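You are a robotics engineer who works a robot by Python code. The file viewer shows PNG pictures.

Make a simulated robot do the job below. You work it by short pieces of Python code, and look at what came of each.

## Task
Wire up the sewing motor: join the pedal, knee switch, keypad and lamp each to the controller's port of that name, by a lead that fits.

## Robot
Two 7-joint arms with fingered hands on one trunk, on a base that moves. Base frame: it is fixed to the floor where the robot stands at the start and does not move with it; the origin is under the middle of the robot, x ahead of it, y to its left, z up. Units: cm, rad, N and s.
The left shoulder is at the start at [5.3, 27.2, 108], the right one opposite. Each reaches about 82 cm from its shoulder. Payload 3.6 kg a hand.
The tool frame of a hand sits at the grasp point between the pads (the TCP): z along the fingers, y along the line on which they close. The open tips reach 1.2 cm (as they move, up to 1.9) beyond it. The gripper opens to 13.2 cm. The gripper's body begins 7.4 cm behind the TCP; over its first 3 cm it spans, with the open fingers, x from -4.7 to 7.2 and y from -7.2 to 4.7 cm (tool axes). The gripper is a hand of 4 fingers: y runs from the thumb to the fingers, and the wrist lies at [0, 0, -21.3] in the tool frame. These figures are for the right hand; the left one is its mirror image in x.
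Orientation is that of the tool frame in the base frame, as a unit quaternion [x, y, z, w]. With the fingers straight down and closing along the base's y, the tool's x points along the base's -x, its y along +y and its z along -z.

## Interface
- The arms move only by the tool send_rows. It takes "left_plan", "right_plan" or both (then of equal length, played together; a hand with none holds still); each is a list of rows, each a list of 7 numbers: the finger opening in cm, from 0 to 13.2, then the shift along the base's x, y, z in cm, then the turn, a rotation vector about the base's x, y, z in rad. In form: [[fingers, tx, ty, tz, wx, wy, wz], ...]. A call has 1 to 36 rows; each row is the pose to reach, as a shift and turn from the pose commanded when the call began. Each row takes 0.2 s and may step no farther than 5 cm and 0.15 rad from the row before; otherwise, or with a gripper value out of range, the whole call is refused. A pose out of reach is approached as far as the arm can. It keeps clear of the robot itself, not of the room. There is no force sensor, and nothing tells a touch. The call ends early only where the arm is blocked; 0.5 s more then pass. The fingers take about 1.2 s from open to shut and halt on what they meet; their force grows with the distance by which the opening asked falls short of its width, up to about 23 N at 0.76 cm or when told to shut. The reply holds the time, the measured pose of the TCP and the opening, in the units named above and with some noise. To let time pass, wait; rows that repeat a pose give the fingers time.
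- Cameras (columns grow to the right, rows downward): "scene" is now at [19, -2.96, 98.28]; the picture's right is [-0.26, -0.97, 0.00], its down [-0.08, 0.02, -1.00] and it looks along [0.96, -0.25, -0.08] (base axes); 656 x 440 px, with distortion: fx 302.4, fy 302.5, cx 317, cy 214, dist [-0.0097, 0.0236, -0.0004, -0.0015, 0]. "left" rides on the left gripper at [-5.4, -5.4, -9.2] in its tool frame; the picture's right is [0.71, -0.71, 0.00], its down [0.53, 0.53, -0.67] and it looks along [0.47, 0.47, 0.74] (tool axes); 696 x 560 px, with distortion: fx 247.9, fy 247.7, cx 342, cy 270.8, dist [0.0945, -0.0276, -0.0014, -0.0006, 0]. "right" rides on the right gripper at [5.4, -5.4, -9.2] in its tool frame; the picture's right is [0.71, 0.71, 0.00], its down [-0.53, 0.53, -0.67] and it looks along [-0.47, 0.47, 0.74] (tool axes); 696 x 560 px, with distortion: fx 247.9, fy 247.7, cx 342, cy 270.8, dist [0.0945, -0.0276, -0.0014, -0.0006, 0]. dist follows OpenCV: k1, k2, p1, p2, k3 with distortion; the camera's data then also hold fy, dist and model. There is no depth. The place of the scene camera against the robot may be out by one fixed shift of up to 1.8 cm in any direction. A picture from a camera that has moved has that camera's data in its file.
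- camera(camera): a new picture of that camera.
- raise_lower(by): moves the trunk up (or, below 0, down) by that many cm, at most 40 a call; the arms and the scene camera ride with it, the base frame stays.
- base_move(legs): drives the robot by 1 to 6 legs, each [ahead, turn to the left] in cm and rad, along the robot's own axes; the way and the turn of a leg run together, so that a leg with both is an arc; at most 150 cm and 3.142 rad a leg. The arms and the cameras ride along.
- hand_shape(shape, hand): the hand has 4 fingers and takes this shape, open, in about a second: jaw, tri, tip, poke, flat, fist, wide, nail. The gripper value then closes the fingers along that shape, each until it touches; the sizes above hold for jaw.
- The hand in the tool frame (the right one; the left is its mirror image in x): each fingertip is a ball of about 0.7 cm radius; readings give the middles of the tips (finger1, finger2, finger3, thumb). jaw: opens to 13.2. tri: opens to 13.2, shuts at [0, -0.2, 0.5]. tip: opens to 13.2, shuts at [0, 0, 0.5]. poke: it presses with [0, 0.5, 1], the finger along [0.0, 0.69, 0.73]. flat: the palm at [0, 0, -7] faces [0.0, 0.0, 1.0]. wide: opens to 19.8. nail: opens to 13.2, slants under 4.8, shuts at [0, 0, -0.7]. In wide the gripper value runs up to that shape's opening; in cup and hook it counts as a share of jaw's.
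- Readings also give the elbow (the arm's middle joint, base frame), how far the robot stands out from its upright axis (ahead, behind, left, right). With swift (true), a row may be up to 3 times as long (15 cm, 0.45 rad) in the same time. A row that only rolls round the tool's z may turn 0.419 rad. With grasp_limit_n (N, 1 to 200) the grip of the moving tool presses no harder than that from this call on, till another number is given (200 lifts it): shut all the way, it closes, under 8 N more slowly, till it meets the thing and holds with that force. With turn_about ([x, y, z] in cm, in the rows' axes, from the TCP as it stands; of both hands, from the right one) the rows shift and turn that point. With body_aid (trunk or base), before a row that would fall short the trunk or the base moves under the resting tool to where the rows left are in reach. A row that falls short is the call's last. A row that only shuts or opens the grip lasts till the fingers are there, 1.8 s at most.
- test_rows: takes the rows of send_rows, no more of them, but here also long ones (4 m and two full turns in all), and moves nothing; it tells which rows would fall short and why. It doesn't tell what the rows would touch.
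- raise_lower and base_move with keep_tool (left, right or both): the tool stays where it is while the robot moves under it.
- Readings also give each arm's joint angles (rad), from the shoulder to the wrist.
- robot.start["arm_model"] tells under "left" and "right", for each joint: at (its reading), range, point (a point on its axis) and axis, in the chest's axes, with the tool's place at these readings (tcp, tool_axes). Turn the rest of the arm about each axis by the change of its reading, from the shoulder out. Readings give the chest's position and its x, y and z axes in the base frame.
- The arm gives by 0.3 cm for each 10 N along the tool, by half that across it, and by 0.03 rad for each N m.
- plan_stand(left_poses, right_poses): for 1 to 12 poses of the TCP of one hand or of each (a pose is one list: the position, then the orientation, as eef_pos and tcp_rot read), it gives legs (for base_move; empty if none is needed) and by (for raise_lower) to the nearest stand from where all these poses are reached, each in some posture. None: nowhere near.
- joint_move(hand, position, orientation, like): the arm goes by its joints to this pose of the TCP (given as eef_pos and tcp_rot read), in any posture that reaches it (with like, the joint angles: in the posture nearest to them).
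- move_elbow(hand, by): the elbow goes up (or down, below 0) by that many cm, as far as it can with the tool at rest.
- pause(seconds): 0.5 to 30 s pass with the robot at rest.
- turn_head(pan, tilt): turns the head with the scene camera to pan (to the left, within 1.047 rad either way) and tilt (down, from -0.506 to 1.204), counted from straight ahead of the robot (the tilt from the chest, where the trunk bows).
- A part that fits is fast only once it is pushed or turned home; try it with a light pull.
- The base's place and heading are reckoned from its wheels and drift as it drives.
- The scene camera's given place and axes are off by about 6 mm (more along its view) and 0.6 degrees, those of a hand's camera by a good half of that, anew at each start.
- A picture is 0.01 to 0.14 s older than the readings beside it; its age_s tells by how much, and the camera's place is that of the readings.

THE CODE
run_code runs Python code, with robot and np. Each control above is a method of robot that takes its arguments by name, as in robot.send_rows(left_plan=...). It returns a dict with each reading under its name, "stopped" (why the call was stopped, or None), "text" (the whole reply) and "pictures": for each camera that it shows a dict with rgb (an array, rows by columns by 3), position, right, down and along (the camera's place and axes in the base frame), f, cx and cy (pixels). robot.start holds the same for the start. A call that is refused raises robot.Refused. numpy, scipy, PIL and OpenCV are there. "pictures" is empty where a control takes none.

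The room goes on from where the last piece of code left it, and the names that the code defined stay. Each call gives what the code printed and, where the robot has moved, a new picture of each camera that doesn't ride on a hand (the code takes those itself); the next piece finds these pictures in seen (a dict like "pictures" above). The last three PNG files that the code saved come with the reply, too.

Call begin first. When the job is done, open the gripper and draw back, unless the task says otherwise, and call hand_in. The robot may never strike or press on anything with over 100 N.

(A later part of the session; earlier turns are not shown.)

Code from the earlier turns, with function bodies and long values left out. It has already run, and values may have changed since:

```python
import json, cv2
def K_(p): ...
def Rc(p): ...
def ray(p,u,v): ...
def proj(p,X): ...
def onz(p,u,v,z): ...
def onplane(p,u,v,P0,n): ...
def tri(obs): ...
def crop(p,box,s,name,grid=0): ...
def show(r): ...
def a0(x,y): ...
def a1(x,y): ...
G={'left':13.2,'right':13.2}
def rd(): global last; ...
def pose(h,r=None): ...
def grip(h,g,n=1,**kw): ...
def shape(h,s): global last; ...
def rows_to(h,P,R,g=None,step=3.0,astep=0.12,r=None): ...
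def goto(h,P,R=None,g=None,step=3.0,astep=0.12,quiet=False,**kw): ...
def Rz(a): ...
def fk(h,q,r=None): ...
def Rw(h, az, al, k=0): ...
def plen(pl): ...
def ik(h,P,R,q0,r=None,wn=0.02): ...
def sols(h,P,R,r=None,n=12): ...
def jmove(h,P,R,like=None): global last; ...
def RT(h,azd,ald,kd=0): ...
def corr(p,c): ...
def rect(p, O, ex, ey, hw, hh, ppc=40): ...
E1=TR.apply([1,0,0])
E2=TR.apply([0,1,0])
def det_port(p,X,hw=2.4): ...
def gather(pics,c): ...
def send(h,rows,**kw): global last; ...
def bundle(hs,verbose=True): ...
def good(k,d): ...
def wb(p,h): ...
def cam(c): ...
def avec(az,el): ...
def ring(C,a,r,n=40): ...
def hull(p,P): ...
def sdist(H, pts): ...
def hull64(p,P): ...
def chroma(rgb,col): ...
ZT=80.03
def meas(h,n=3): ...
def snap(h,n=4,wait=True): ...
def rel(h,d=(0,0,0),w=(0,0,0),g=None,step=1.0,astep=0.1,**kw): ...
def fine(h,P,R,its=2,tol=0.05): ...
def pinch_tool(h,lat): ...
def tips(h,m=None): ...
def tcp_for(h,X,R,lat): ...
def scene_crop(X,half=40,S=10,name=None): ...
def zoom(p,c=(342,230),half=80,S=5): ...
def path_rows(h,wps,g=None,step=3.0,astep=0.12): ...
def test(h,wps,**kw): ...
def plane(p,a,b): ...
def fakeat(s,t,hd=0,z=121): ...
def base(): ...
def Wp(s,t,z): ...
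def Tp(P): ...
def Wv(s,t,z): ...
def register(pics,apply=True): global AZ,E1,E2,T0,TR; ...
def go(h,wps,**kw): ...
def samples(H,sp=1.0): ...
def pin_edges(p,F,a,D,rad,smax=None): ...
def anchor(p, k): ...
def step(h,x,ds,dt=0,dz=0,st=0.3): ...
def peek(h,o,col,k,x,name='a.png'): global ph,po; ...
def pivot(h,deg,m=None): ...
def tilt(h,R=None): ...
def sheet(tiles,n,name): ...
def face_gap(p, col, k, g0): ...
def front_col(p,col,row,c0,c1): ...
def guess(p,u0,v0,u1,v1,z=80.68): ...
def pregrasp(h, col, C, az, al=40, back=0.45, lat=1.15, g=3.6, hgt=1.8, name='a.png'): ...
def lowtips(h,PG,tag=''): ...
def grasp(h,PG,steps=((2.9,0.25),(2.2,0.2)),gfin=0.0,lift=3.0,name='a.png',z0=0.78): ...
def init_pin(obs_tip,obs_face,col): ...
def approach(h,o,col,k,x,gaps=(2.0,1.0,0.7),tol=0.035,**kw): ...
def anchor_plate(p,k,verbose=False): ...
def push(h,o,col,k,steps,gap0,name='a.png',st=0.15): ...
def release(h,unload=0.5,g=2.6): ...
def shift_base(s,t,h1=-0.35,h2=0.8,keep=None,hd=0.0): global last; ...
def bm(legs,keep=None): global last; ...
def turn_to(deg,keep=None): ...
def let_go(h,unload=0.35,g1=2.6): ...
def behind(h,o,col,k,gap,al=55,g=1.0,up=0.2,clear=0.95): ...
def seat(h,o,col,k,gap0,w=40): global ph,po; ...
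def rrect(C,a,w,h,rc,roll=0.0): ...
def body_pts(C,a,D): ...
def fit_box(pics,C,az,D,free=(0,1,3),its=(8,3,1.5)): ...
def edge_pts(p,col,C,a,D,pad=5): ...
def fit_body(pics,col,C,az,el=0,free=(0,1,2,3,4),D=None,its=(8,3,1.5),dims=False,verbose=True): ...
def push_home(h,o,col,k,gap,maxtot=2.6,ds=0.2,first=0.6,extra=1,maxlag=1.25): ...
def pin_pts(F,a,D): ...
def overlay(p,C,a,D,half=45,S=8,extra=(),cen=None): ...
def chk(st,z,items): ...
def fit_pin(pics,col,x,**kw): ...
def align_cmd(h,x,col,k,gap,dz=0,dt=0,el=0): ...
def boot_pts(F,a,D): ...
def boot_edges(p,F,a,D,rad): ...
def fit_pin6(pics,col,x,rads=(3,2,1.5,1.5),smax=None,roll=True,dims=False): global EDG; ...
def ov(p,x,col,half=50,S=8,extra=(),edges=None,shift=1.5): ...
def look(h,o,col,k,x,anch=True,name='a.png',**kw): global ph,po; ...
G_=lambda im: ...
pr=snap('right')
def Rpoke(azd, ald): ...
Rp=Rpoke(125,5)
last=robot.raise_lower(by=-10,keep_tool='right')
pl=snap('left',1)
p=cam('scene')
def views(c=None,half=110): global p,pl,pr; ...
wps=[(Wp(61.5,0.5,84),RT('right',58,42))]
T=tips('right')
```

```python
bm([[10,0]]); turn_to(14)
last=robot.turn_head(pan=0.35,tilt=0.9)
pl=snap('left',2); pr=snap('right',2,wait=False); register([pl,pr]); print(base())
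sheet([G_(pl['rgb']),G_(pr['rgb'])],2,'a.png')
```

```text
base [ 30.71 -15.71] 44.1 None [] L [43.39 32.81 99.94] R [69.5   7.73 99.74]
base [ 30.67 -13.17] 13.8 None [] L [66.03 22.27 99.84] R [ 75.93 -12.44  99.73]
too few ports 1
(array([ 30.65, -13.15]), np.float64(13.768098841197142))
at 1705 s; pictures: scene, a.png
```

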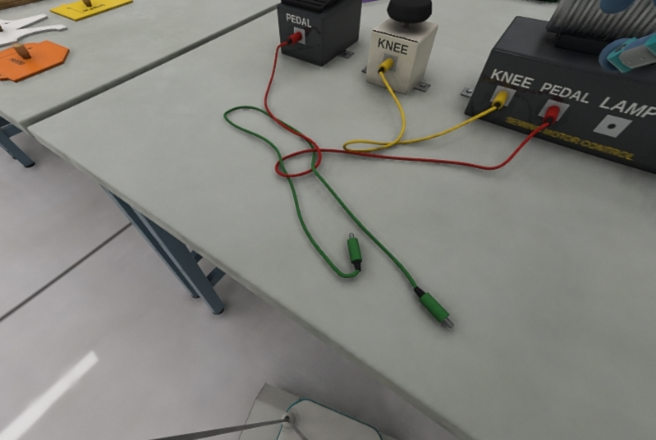

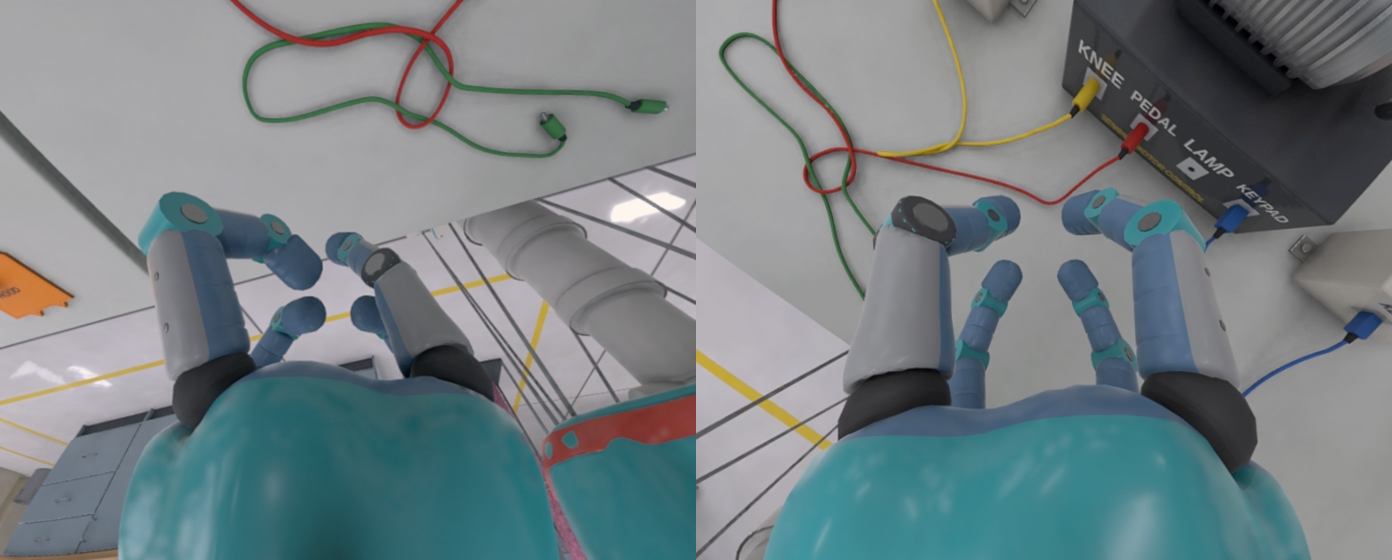

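```python
def topmap(p,s0=68,t0=12,hw=22,hh=12,ppc=36,z=80.3,marks=()):
    im=G_(rect(p,Wp(s0,t0,z),-E2,-E1,hw,hh,ppc)[0])
    for s_ in range(int(s0-hh)+1,int(s0+hh),2): cv2.putText(im,str(s_),(2,int((s0+hh-s_)*ppc)+4),0,0.45,(255,255,0))
    for t_ in range(int(t0-hw)+1,int(t0+hw),2): cv2.putText(im,str(t_),(int((t0+hw-t_)*ppc)-6,12),0,0.45,(255,255,0))
    for s_,t_ in marks: cv2.drawMarker(im,(int((t0+hw-t_)*ppc),int((s0+hh-s_)*ppc)),(255,0,255),cv2.MARKER_CROSS,14,1)
    return im
last=robot.hand_shape(shape='poke',hand='right'); G['right']=0.0
last=robot.raise_lower(by=-5); print(last['chest position'])
pl=snap('left',2)
sheet([topmap(pl)],1,'a.png')
for azd in (-90,-60,-120):
  for P in ((69,12,81.5),(68,-3,81.5)):
    print(azd,P,[(np.round(q,2).tolist(),round(float(m),2)) for q,m,el in sols('right',Wp(*P),Rpoke(azd,18),n=10)[:2]])
print(last['right_joint angles'],Tp(last['right_eef_pos']))
test('right',[(Wp(69,5,92),Rpoke(-90,18)),(Wp(69,12,82),Rpoke(-90,18)),(Wp(68,-3,82),Rpoke(-90,18))])
```

```text
[29.08, -17.39, 116.35]
-90 (69, 12, 81.5) [([1.47, 0.01, -1.58, 1.08, -1.65, 0.93, 0.05], 0.41), ([1.0, -0.17, -0.85, 1.07, 0.73, -1.41, 2.94], 0.06)]
-90 (68, -3, 81.5) [([1.33, 0.49, -1.57, 1.77, -1.94, 0.97, 0.3], 0.74), ([1.56, 0.46, -1.84, 1.77, 1.32, -0.72, -2.74], 0.27)]
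-60 (69, 12, 81.5) [([1.45, -0.05, -1.52, 0.87, -1.42, 1.03, -0.73], 0.35), ([1.36, -0.06, -1.35, 0.87, 1.52, -1.13, 2.42], 0.34)]
-60 (68, -3, 81.5) [([1.07, 0.42, -1.22, 1.64, 1.26, -1.28, 2.63], 0.38), ([1.65, 0.41, -1.94, 1.64, 1.82, -0.62, 2.65], 0.35)]
-120 (69, 12, 81.5) [([1.48, -0.02, -1.59, 1.15, 1.26, -1.01, -2.38], 0.38), ([1.52, -0.02, -1.64, 1.15, -1.82, 0.96, 0.78], 0.38)]
-120 (68, -3, 81.5) [([1.55, 0.41, -1.81, 1.83, -2.06, 0.89, 1.14], 0.68), ([1.43, 0.44, -1.68, 1.83, 1.04, -1.01, -2.08], 0.68)]
[1.086, 0.831, -1.115, 2.264, -2.421, 1.408, 0.394] [ 75.91 -12.53  94.6 ]
18 rows: every row is in reach
right fingertips at the last pose, as now bent (base frame): [[68.7, -15.6, 84.7], [66.5, -17.0, 84.1], [65.0, -14.9, 84.7], [67.0, -14.2, 81.5]]
at 1709 s; pictures: scene, a.png
```

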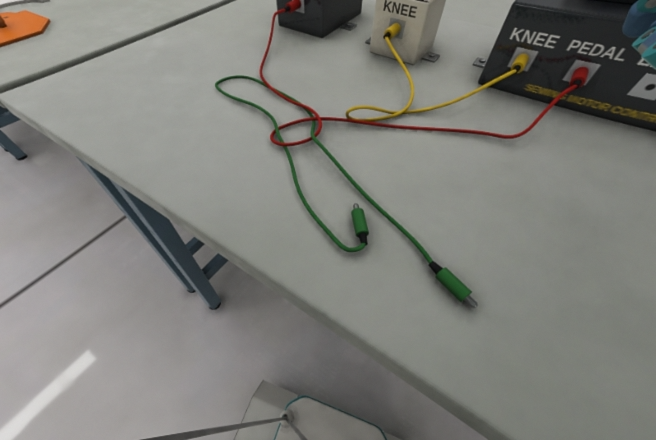

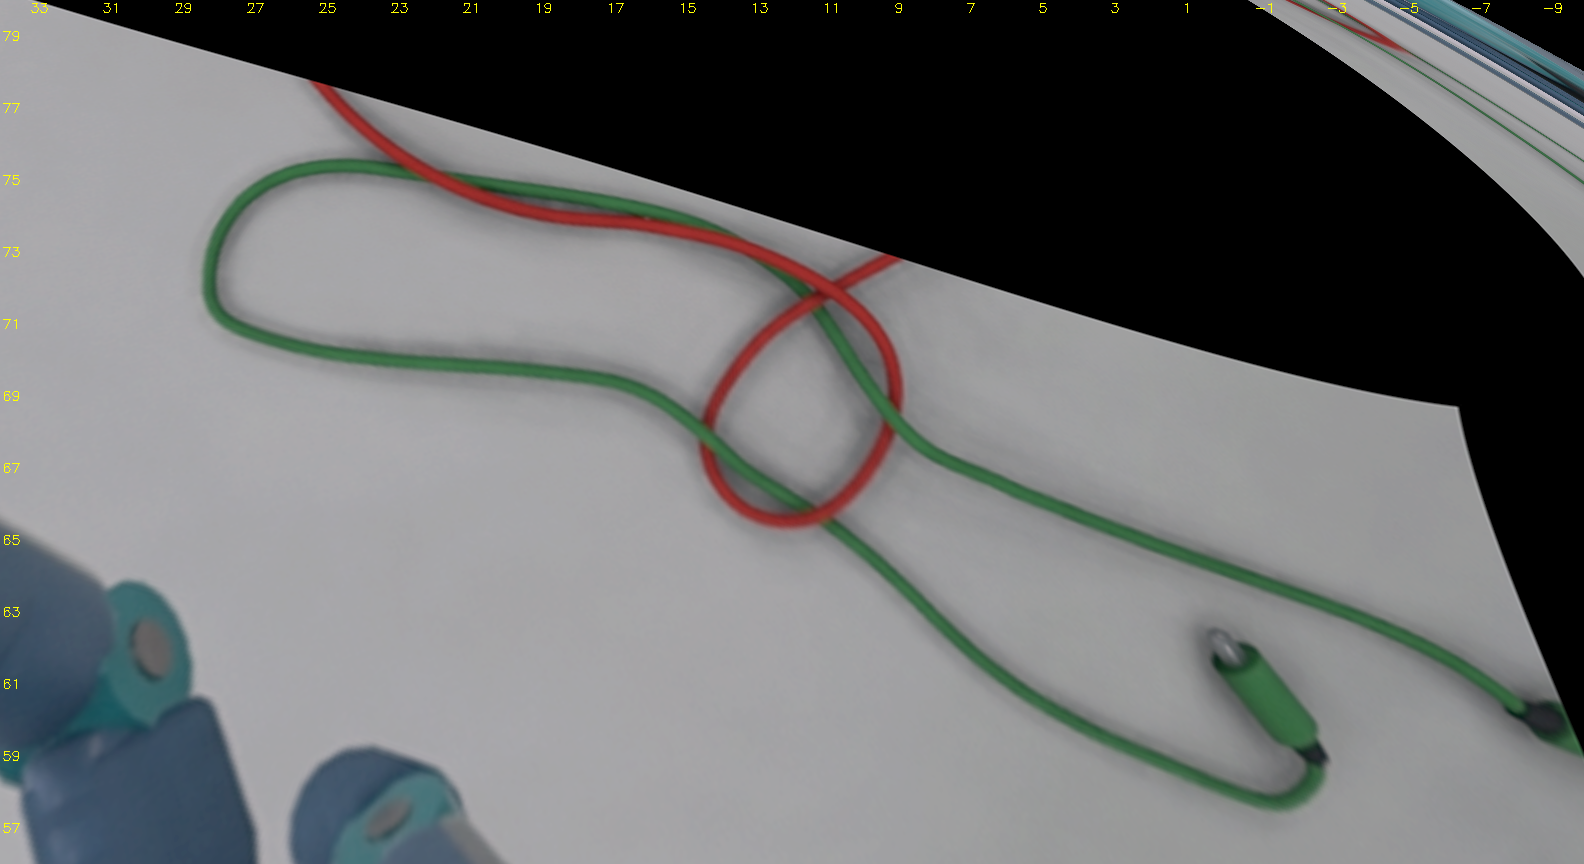

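```python
RpL=Rpoke(110,5); RpR=Rpoke(-90,18)
def tcp_thumb(R,s,t,z): return Wp(s,t,z)-R.apply([0,0.05,0.55])
go('left',[(tcp_thumb(RpL,72.5,26,84),RpL)],step=2)
T=tips('left'); rel('left',Wv(72.5-T[3][0],26-T[3][1],ZT+1.2-T[3][2]),step=0.7); T=tips('left'); rel('left',[0,0,ZT+0.66-T[3][2]],step=0.25); print(tips('left')[3])
rel('left',Wv(-0.5,3.2,0),step=0.5)
go('right',[(Wp(69,3,92),RpR),(tcp_thumb(RpR,68.3,11.5,84),RpR)],step=2)
T=tips('right'); print(T)
pr=snap('right',2); im=pr['rgb'].copy(); u,v=proj(pr,Wp(T[3][0],T[3][1],80.4)); cv2.drawMarker(im,(int(u),int(v)),(255,0,255),cv2.MARKER_CROSS,10,1)
pl=snap('left',1); sheet([G_(im),G_(pl['rgb'])],2,'a.png')
```

```text
left at [72.44 26.05 84.44] err 0.14 0.007 q [1.005, 0.946, -1.056, 1.562, -1.763, 1.408, -0.686]
[72.39 26.06 80.78]
right at [68.32 11.33 84.67] err 0.14 0.003 q [1.264, 0.017, -1.204, 1.208, -2.002, 1.25, 0.045]
[[70.14 10.49 87.19]
 [68.29  8.68 86.62]
 [66.47 10.53 87.24]
 [68.34 11.51 84.1 ]]
at 1725 s; pictures: scene, a.png
```

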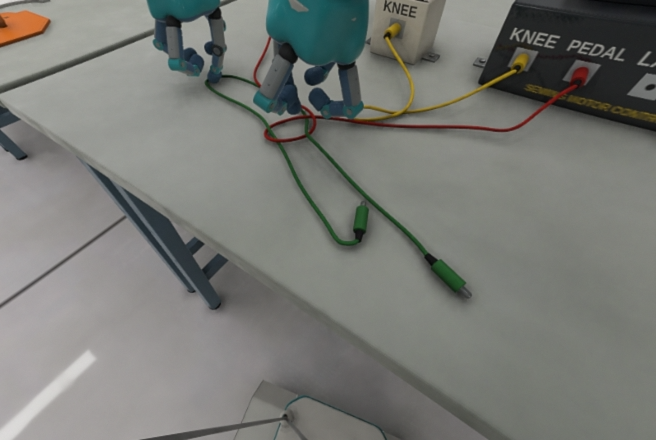

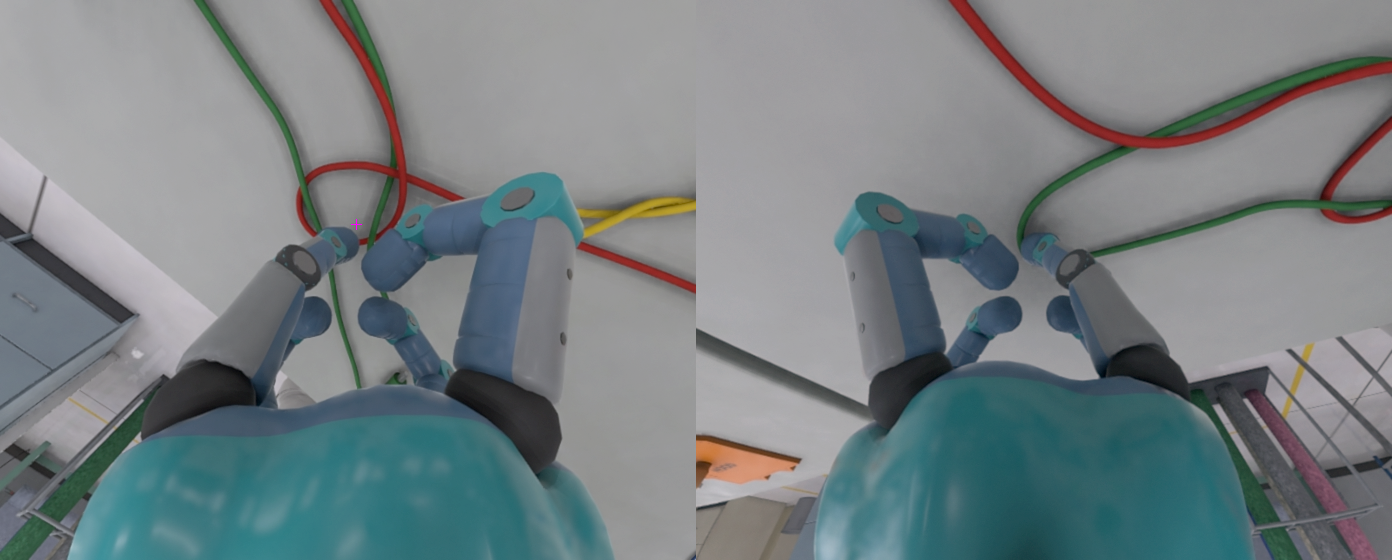

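```python
c=Tp(onz(pr,348,209,80.4)); print(c)
rel('right',Wv(c[0]-T[3][0],c[1]-T[3][1],0),step=0.5); rel('right',[0,0,ZT+1.3-T[3][2]],step=0.7)
T=tips('right'); rel('right',[0,0,ZT+0.68-T[3][2]],step=0.25); print(tips('right'))
rel('left',Wv(-1.2,8,0),step=0.4); print(tips('left')[3])
views((320,150),130)
```

```text
[68.57 12.55 80.4 ]
[[70.41 11.72 83.75]
 [68.56  9.91 83.18]
 [66.74 11.76 83.81]
 [68.63 12.77 80.72]]
[70.62 37.28 80.84]
at 1739 s; pictures: scene, a.png, b.png
```

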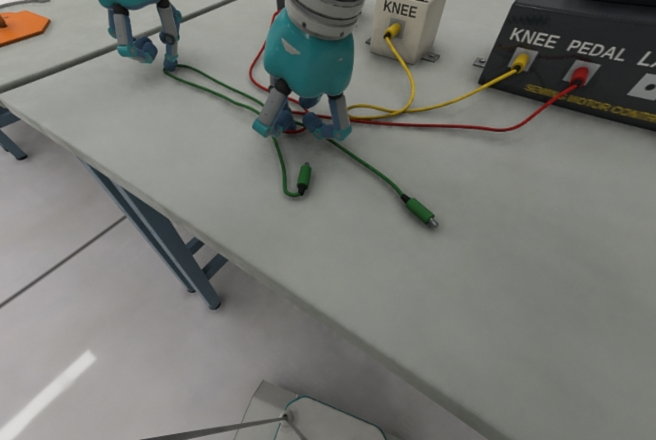

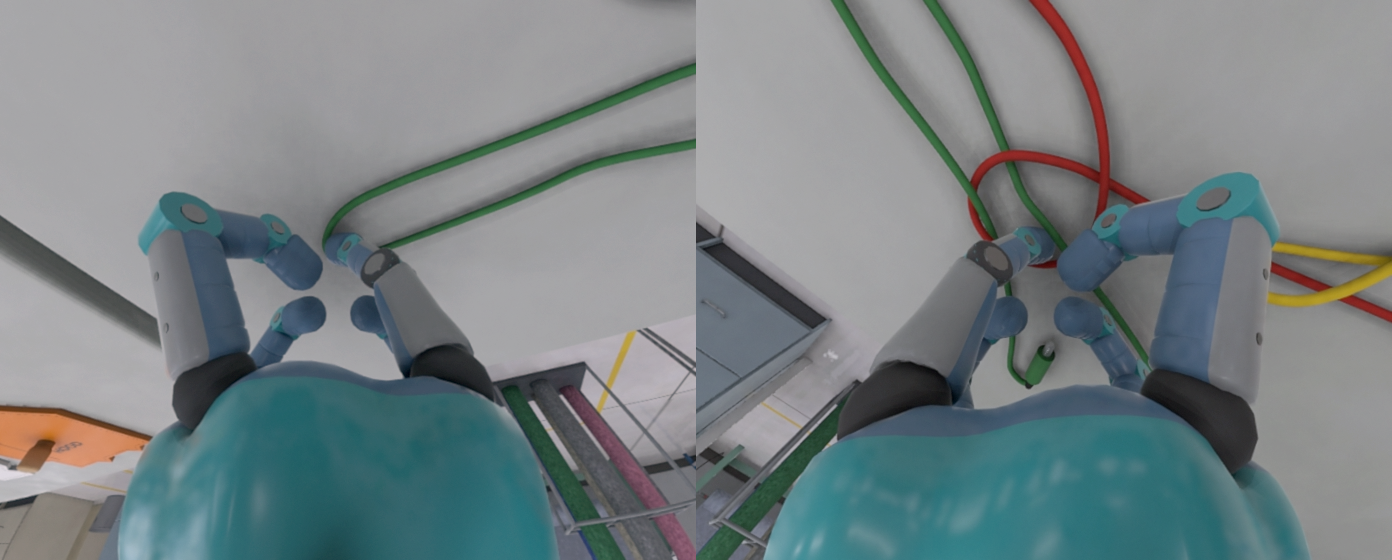

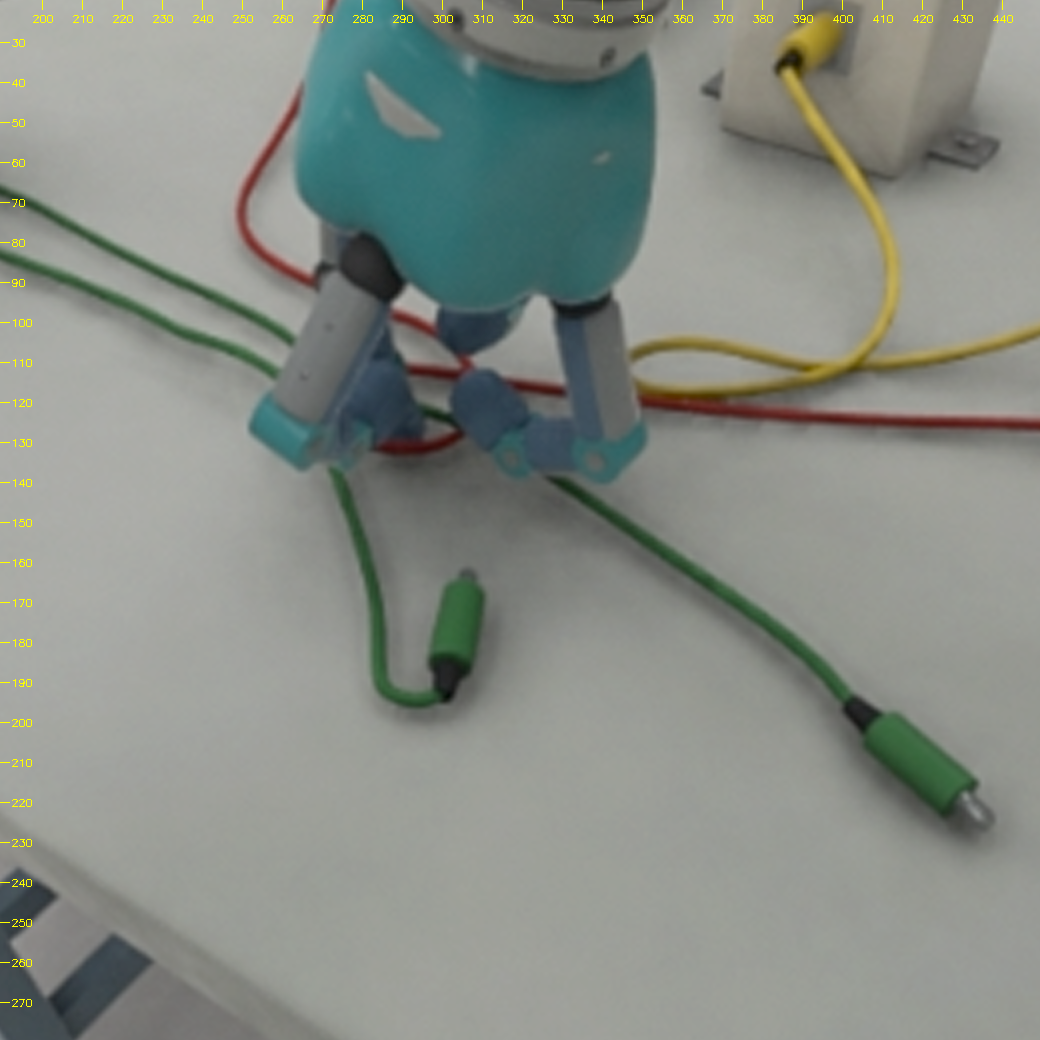

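```python
def views2(c=None,half=80):
    global pl,pr,p
    pl=snap('left',1); pr=snap('right',2,wait=False); p=cam('scene')
    X=pose('right')[0]; c=c or proj(p,X*[1,1,0]+[0,0,80.5])
    sheet([zoom(pr,(342,245),120,3),cv2.resize(zoom(p,c,half,5),(720,720))],2,'a.png'); sheet([G_(pl['rgb'][:400])],1,'b.png')
rel('left',Wv(-1,4,0),step=0.4); print(tips('left')[3])
views2()
```

```text
[69.83 41.2  80.7 ]
at 1744 s; pictures: scene, a.png, b.png
```

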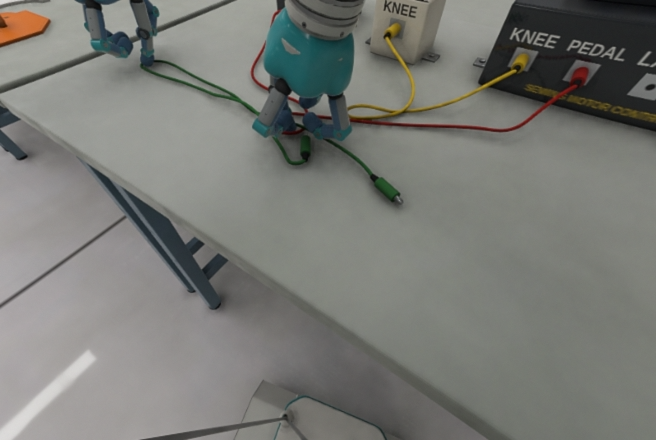

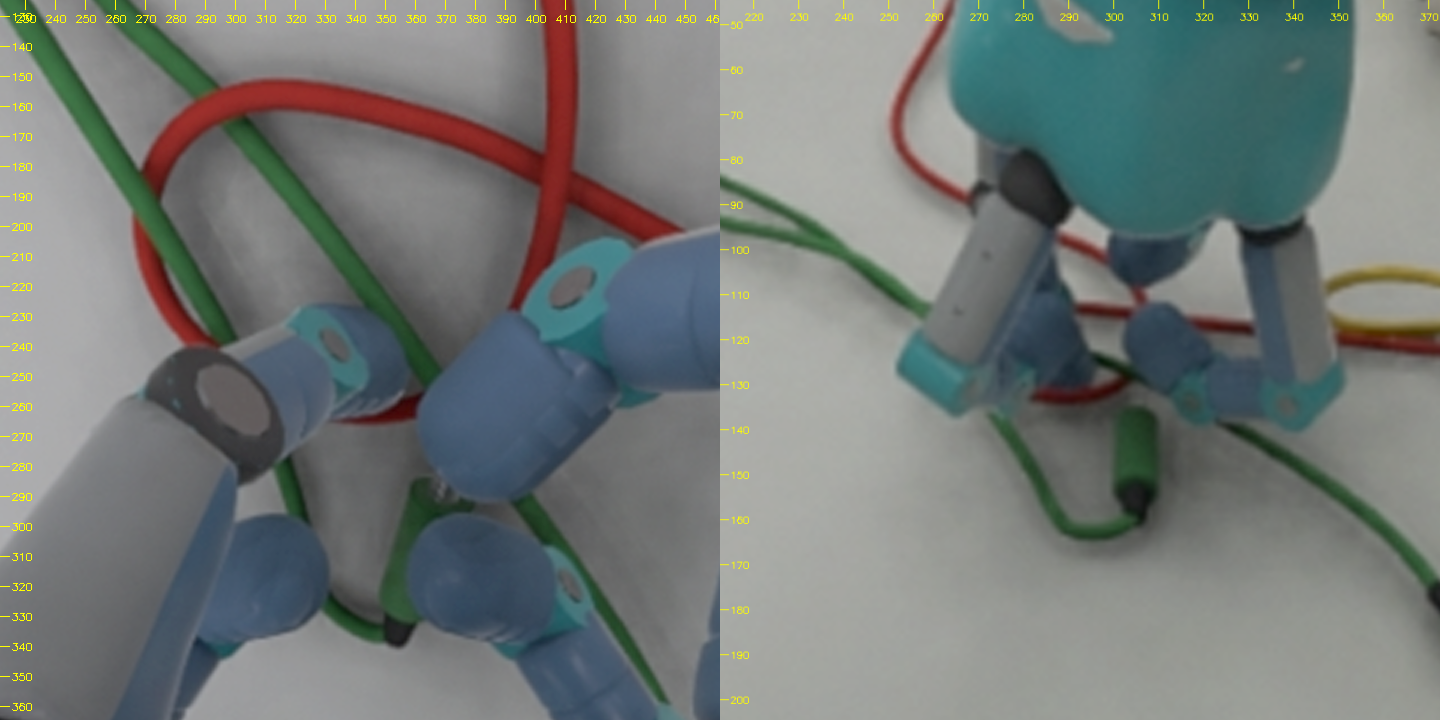

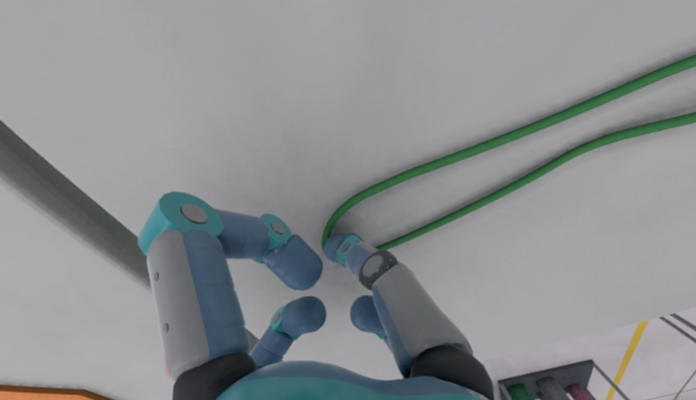

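```python
ims=[]
for i in range(3):
    rel('right',Wv(0,-1.8,0),step=0.3)
    pr=snap('right',1); p=cam('scene'); c=proj(p,pose('right')[0]*[1,1,0]+[0,0,80.5])
    ims.append((zoom(pr,(342,245),107,3),cv2.resize(zoom(p,c,64,5),(642,642))))
print(tips('right')[3],tips('left')[3])
sheet([a for a,b in ims]+[b for a,b in ims],3,'a.png')
```

```text
[68.55  7.17 80.84] [69.84 41.22 80.69]
at 1755 s; pictures: scene, a.png
```

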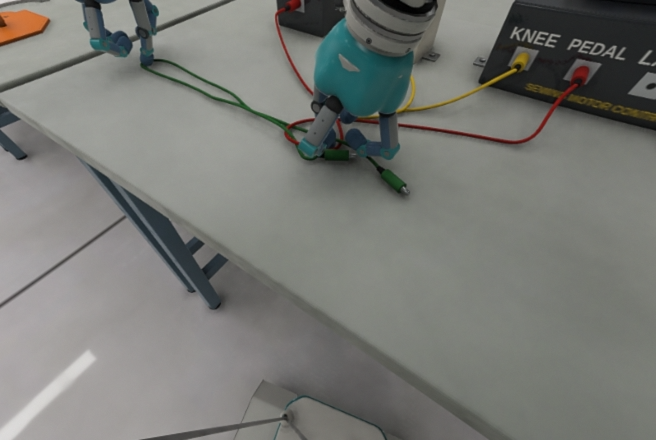

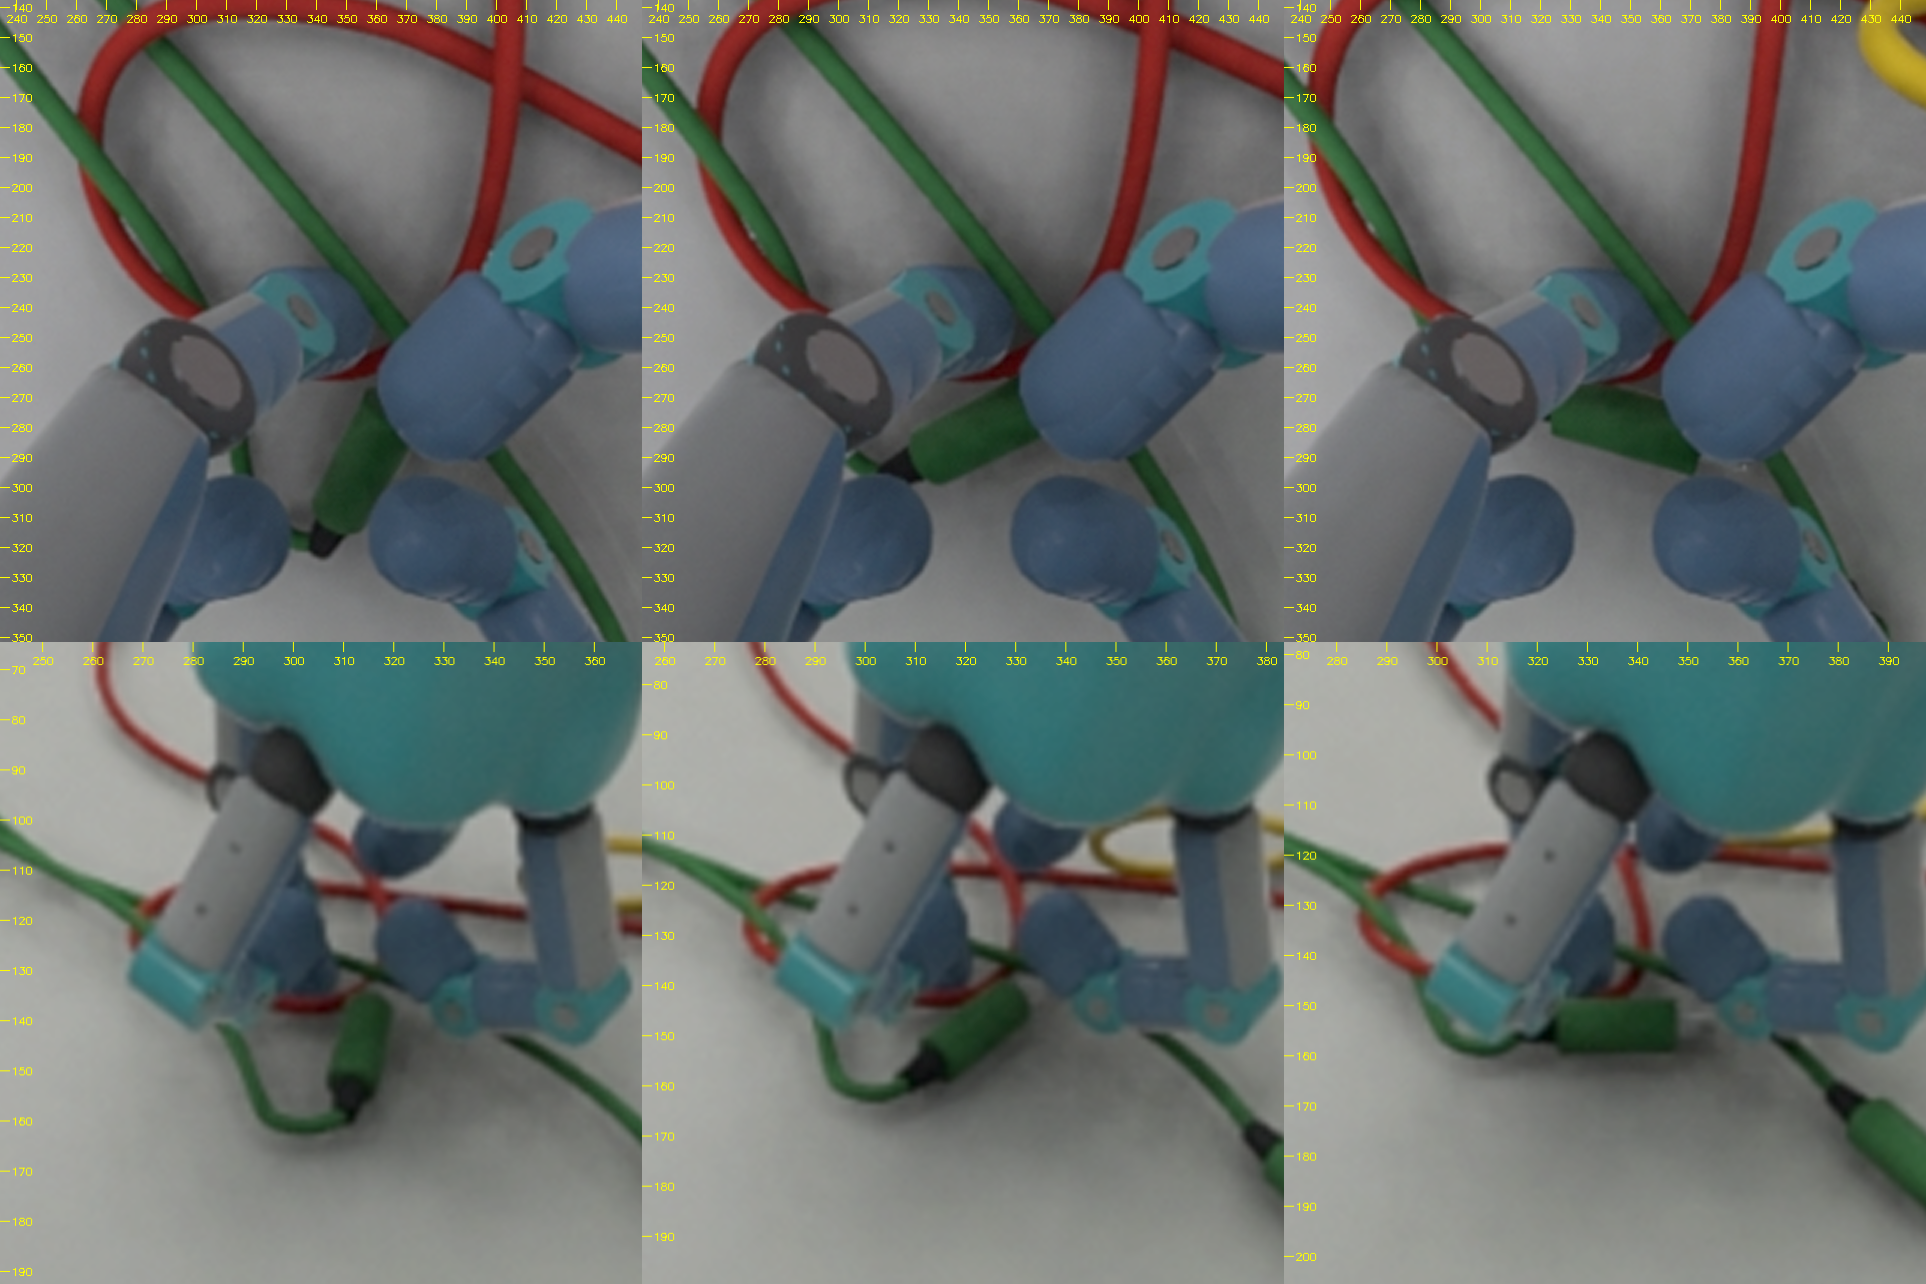

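```python
def pegsteps(ds,h='right'):
    ims=[]
    for d in ds:
        rel(h,Wv(*d),step=0.3)
        pr=snap('right',1); p=cam('scene'); c=proj(p,pose('right')[0]*[1,1,0]+[0,0,80.5]+Wv(0,2,0))
        ims.append((zoom(pr,(320,215),160,2),zoom(p,c,64,5)))
    print(tips('right')[3],tips('left')[3])
    sheet([a for a,b in ims]+[b for a,b in ims],len(ims),'a.png')
pegsteps([(0,-1.5,0)]*3)
```

```text
[68.88  3.14 80.95] [69.86 41.17 80.7 ]
at 1765 s; pictures: scene, a.png
```

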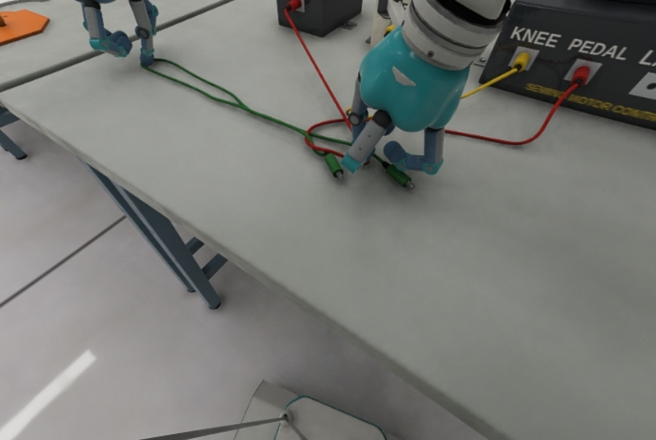

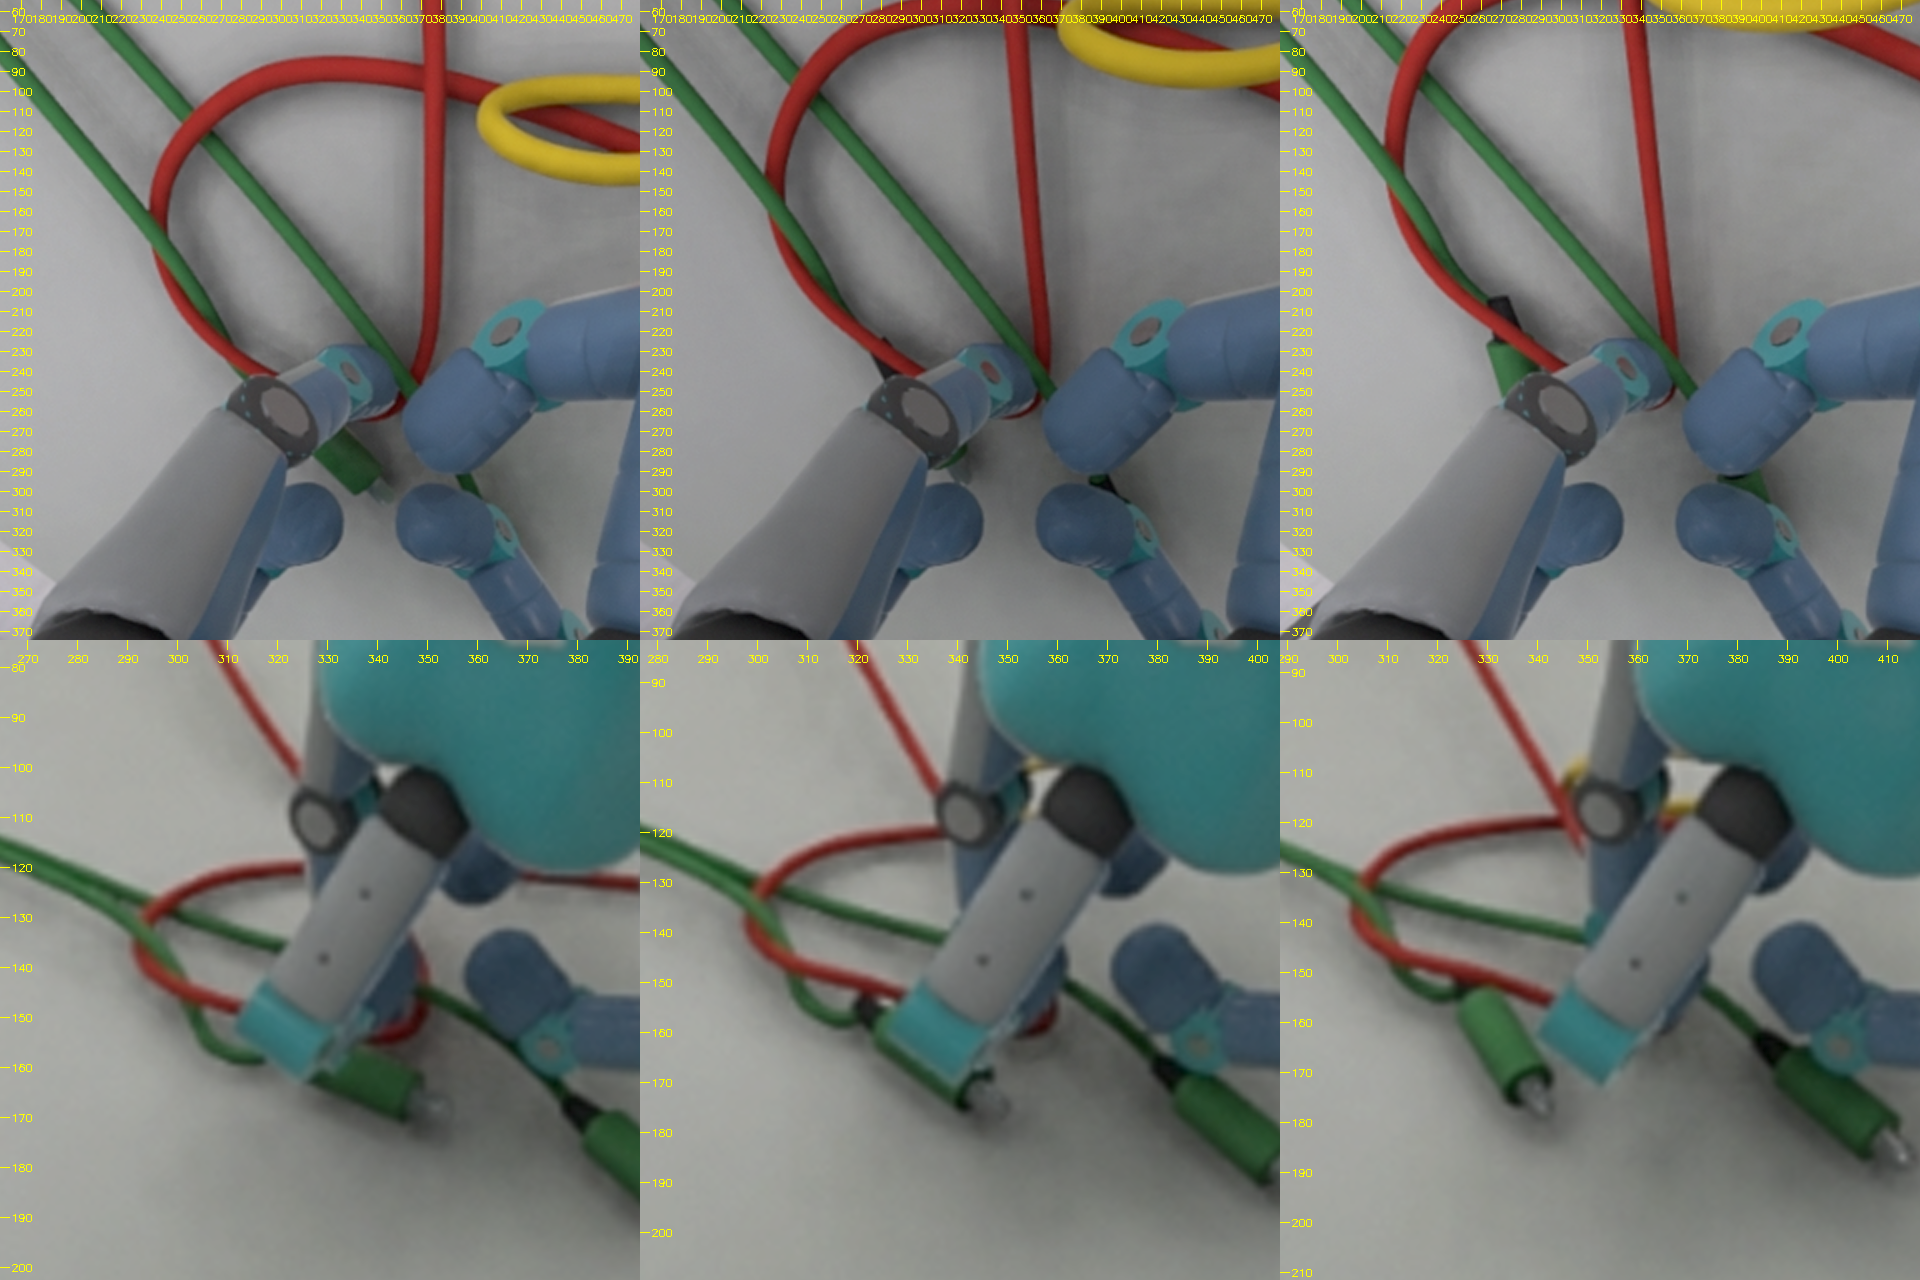

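```python
rel('right',Wv(1.0,1.8,0),step=0.4); print(tips('right')[3])
last=robot.turn_head(pan=0.35,tilt=0.75)
p=cam('scene'); pr=snap('right',2)
sheet([zoom(p,proj(p,Wp(88,29.8,84.4)),30,10),zoom(pr,(320,215),150,2)],2,'a.png')
```

```text
[69.62  4.49 80.8 ]
at 1770 s; pictures: scene, a.png
```

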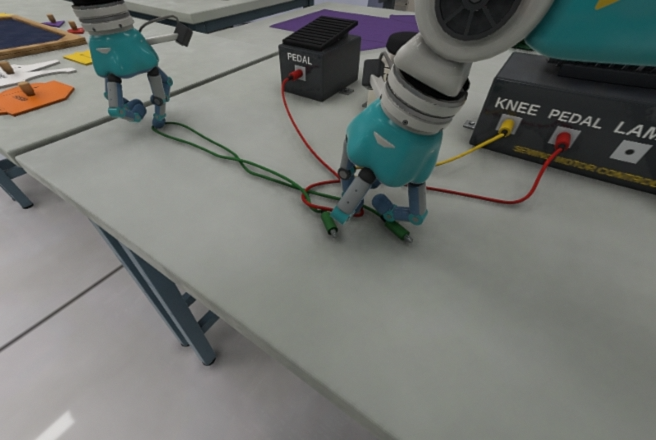

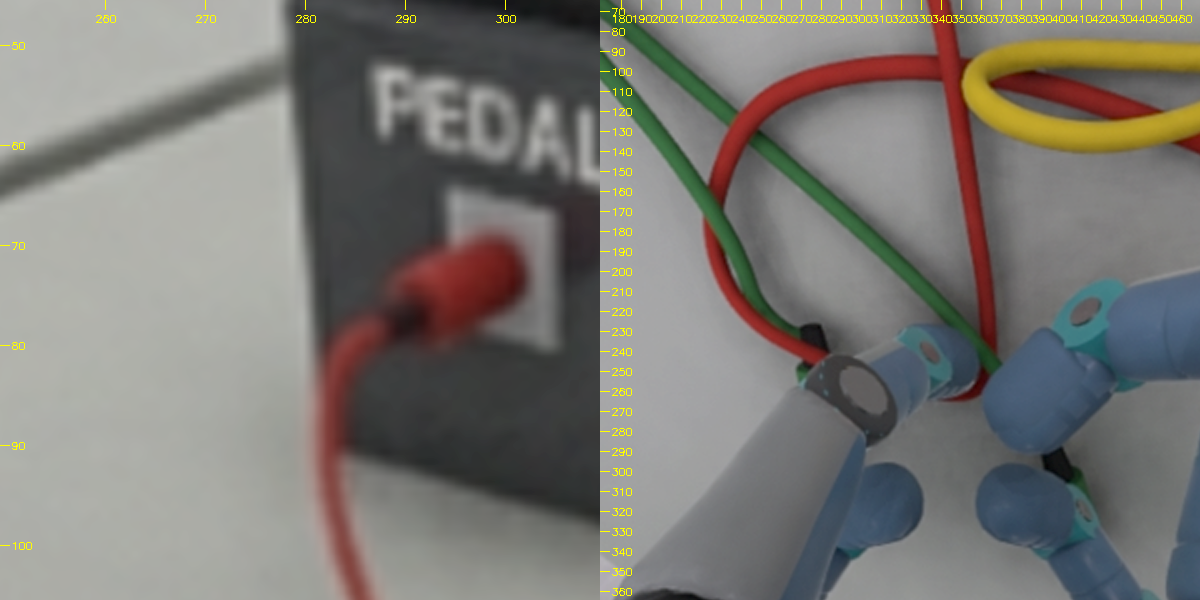

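```python
last=robot.turn_head(pan=0.45,tilt=0.9)
pl=snap('left',1); print('edge',Tp(onz(pl,145,235,80.03)),Tp(onz(pl,10,130,80.03)))
pegsteps([(-4.5,1.3,0),(-4,0.6,0),(-3.5,0.2,0)],h='left')
```

```text
edge [74.36 49.48 80.03] [79.42 49.85 80.03]
[69.61  4.5  80.8 ] [57.87 43.17 80.88]
at 1786 s; pictures: scene, a.png
```

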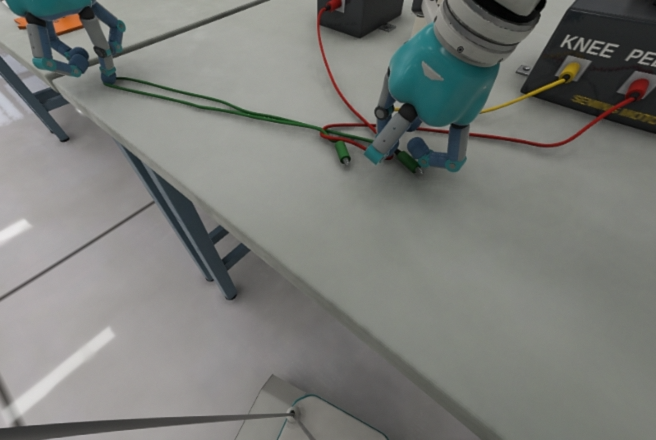

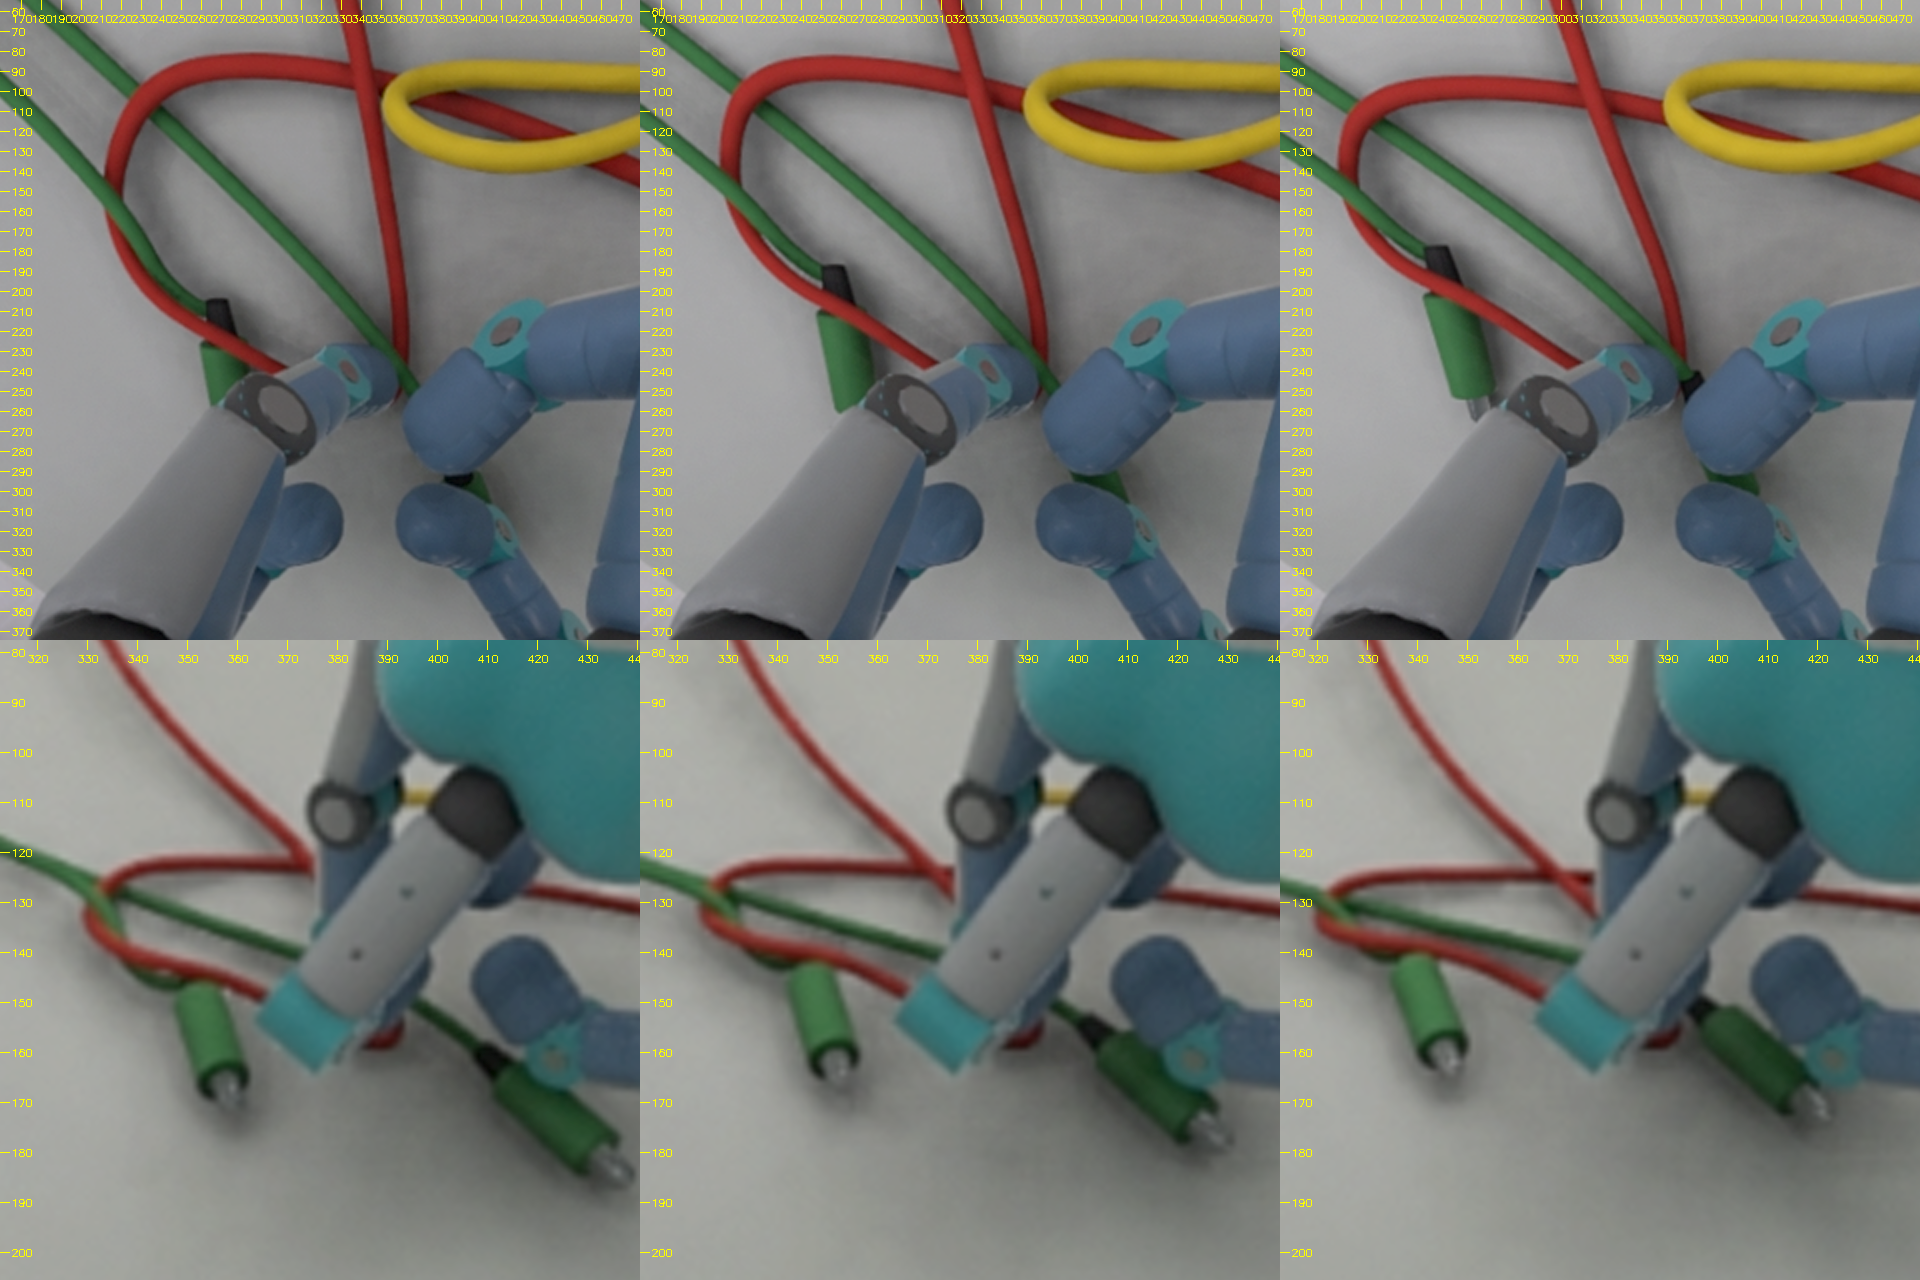

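```python
rel('right',Wv(0.2,0.9,0),step=0.3); rel('right',[0,0,2.2],step=0.5); rel('right',Wv(-1.5,0,1.0),step=0.5)
pr=snap('right',3); T=tips('right'); print(T[3])
p=cam('scene')
sheet([topmap(pr,69,7,9,7,70,z=80.7)],1,'a.png'); sheet([zoom(p,proj(p,Wp(68,8,81)),60,8)],1,'b.png')
```

```text
[68.33  5.49 84.05]
at 1792 s; pictures: scene, a.png, b.png
```

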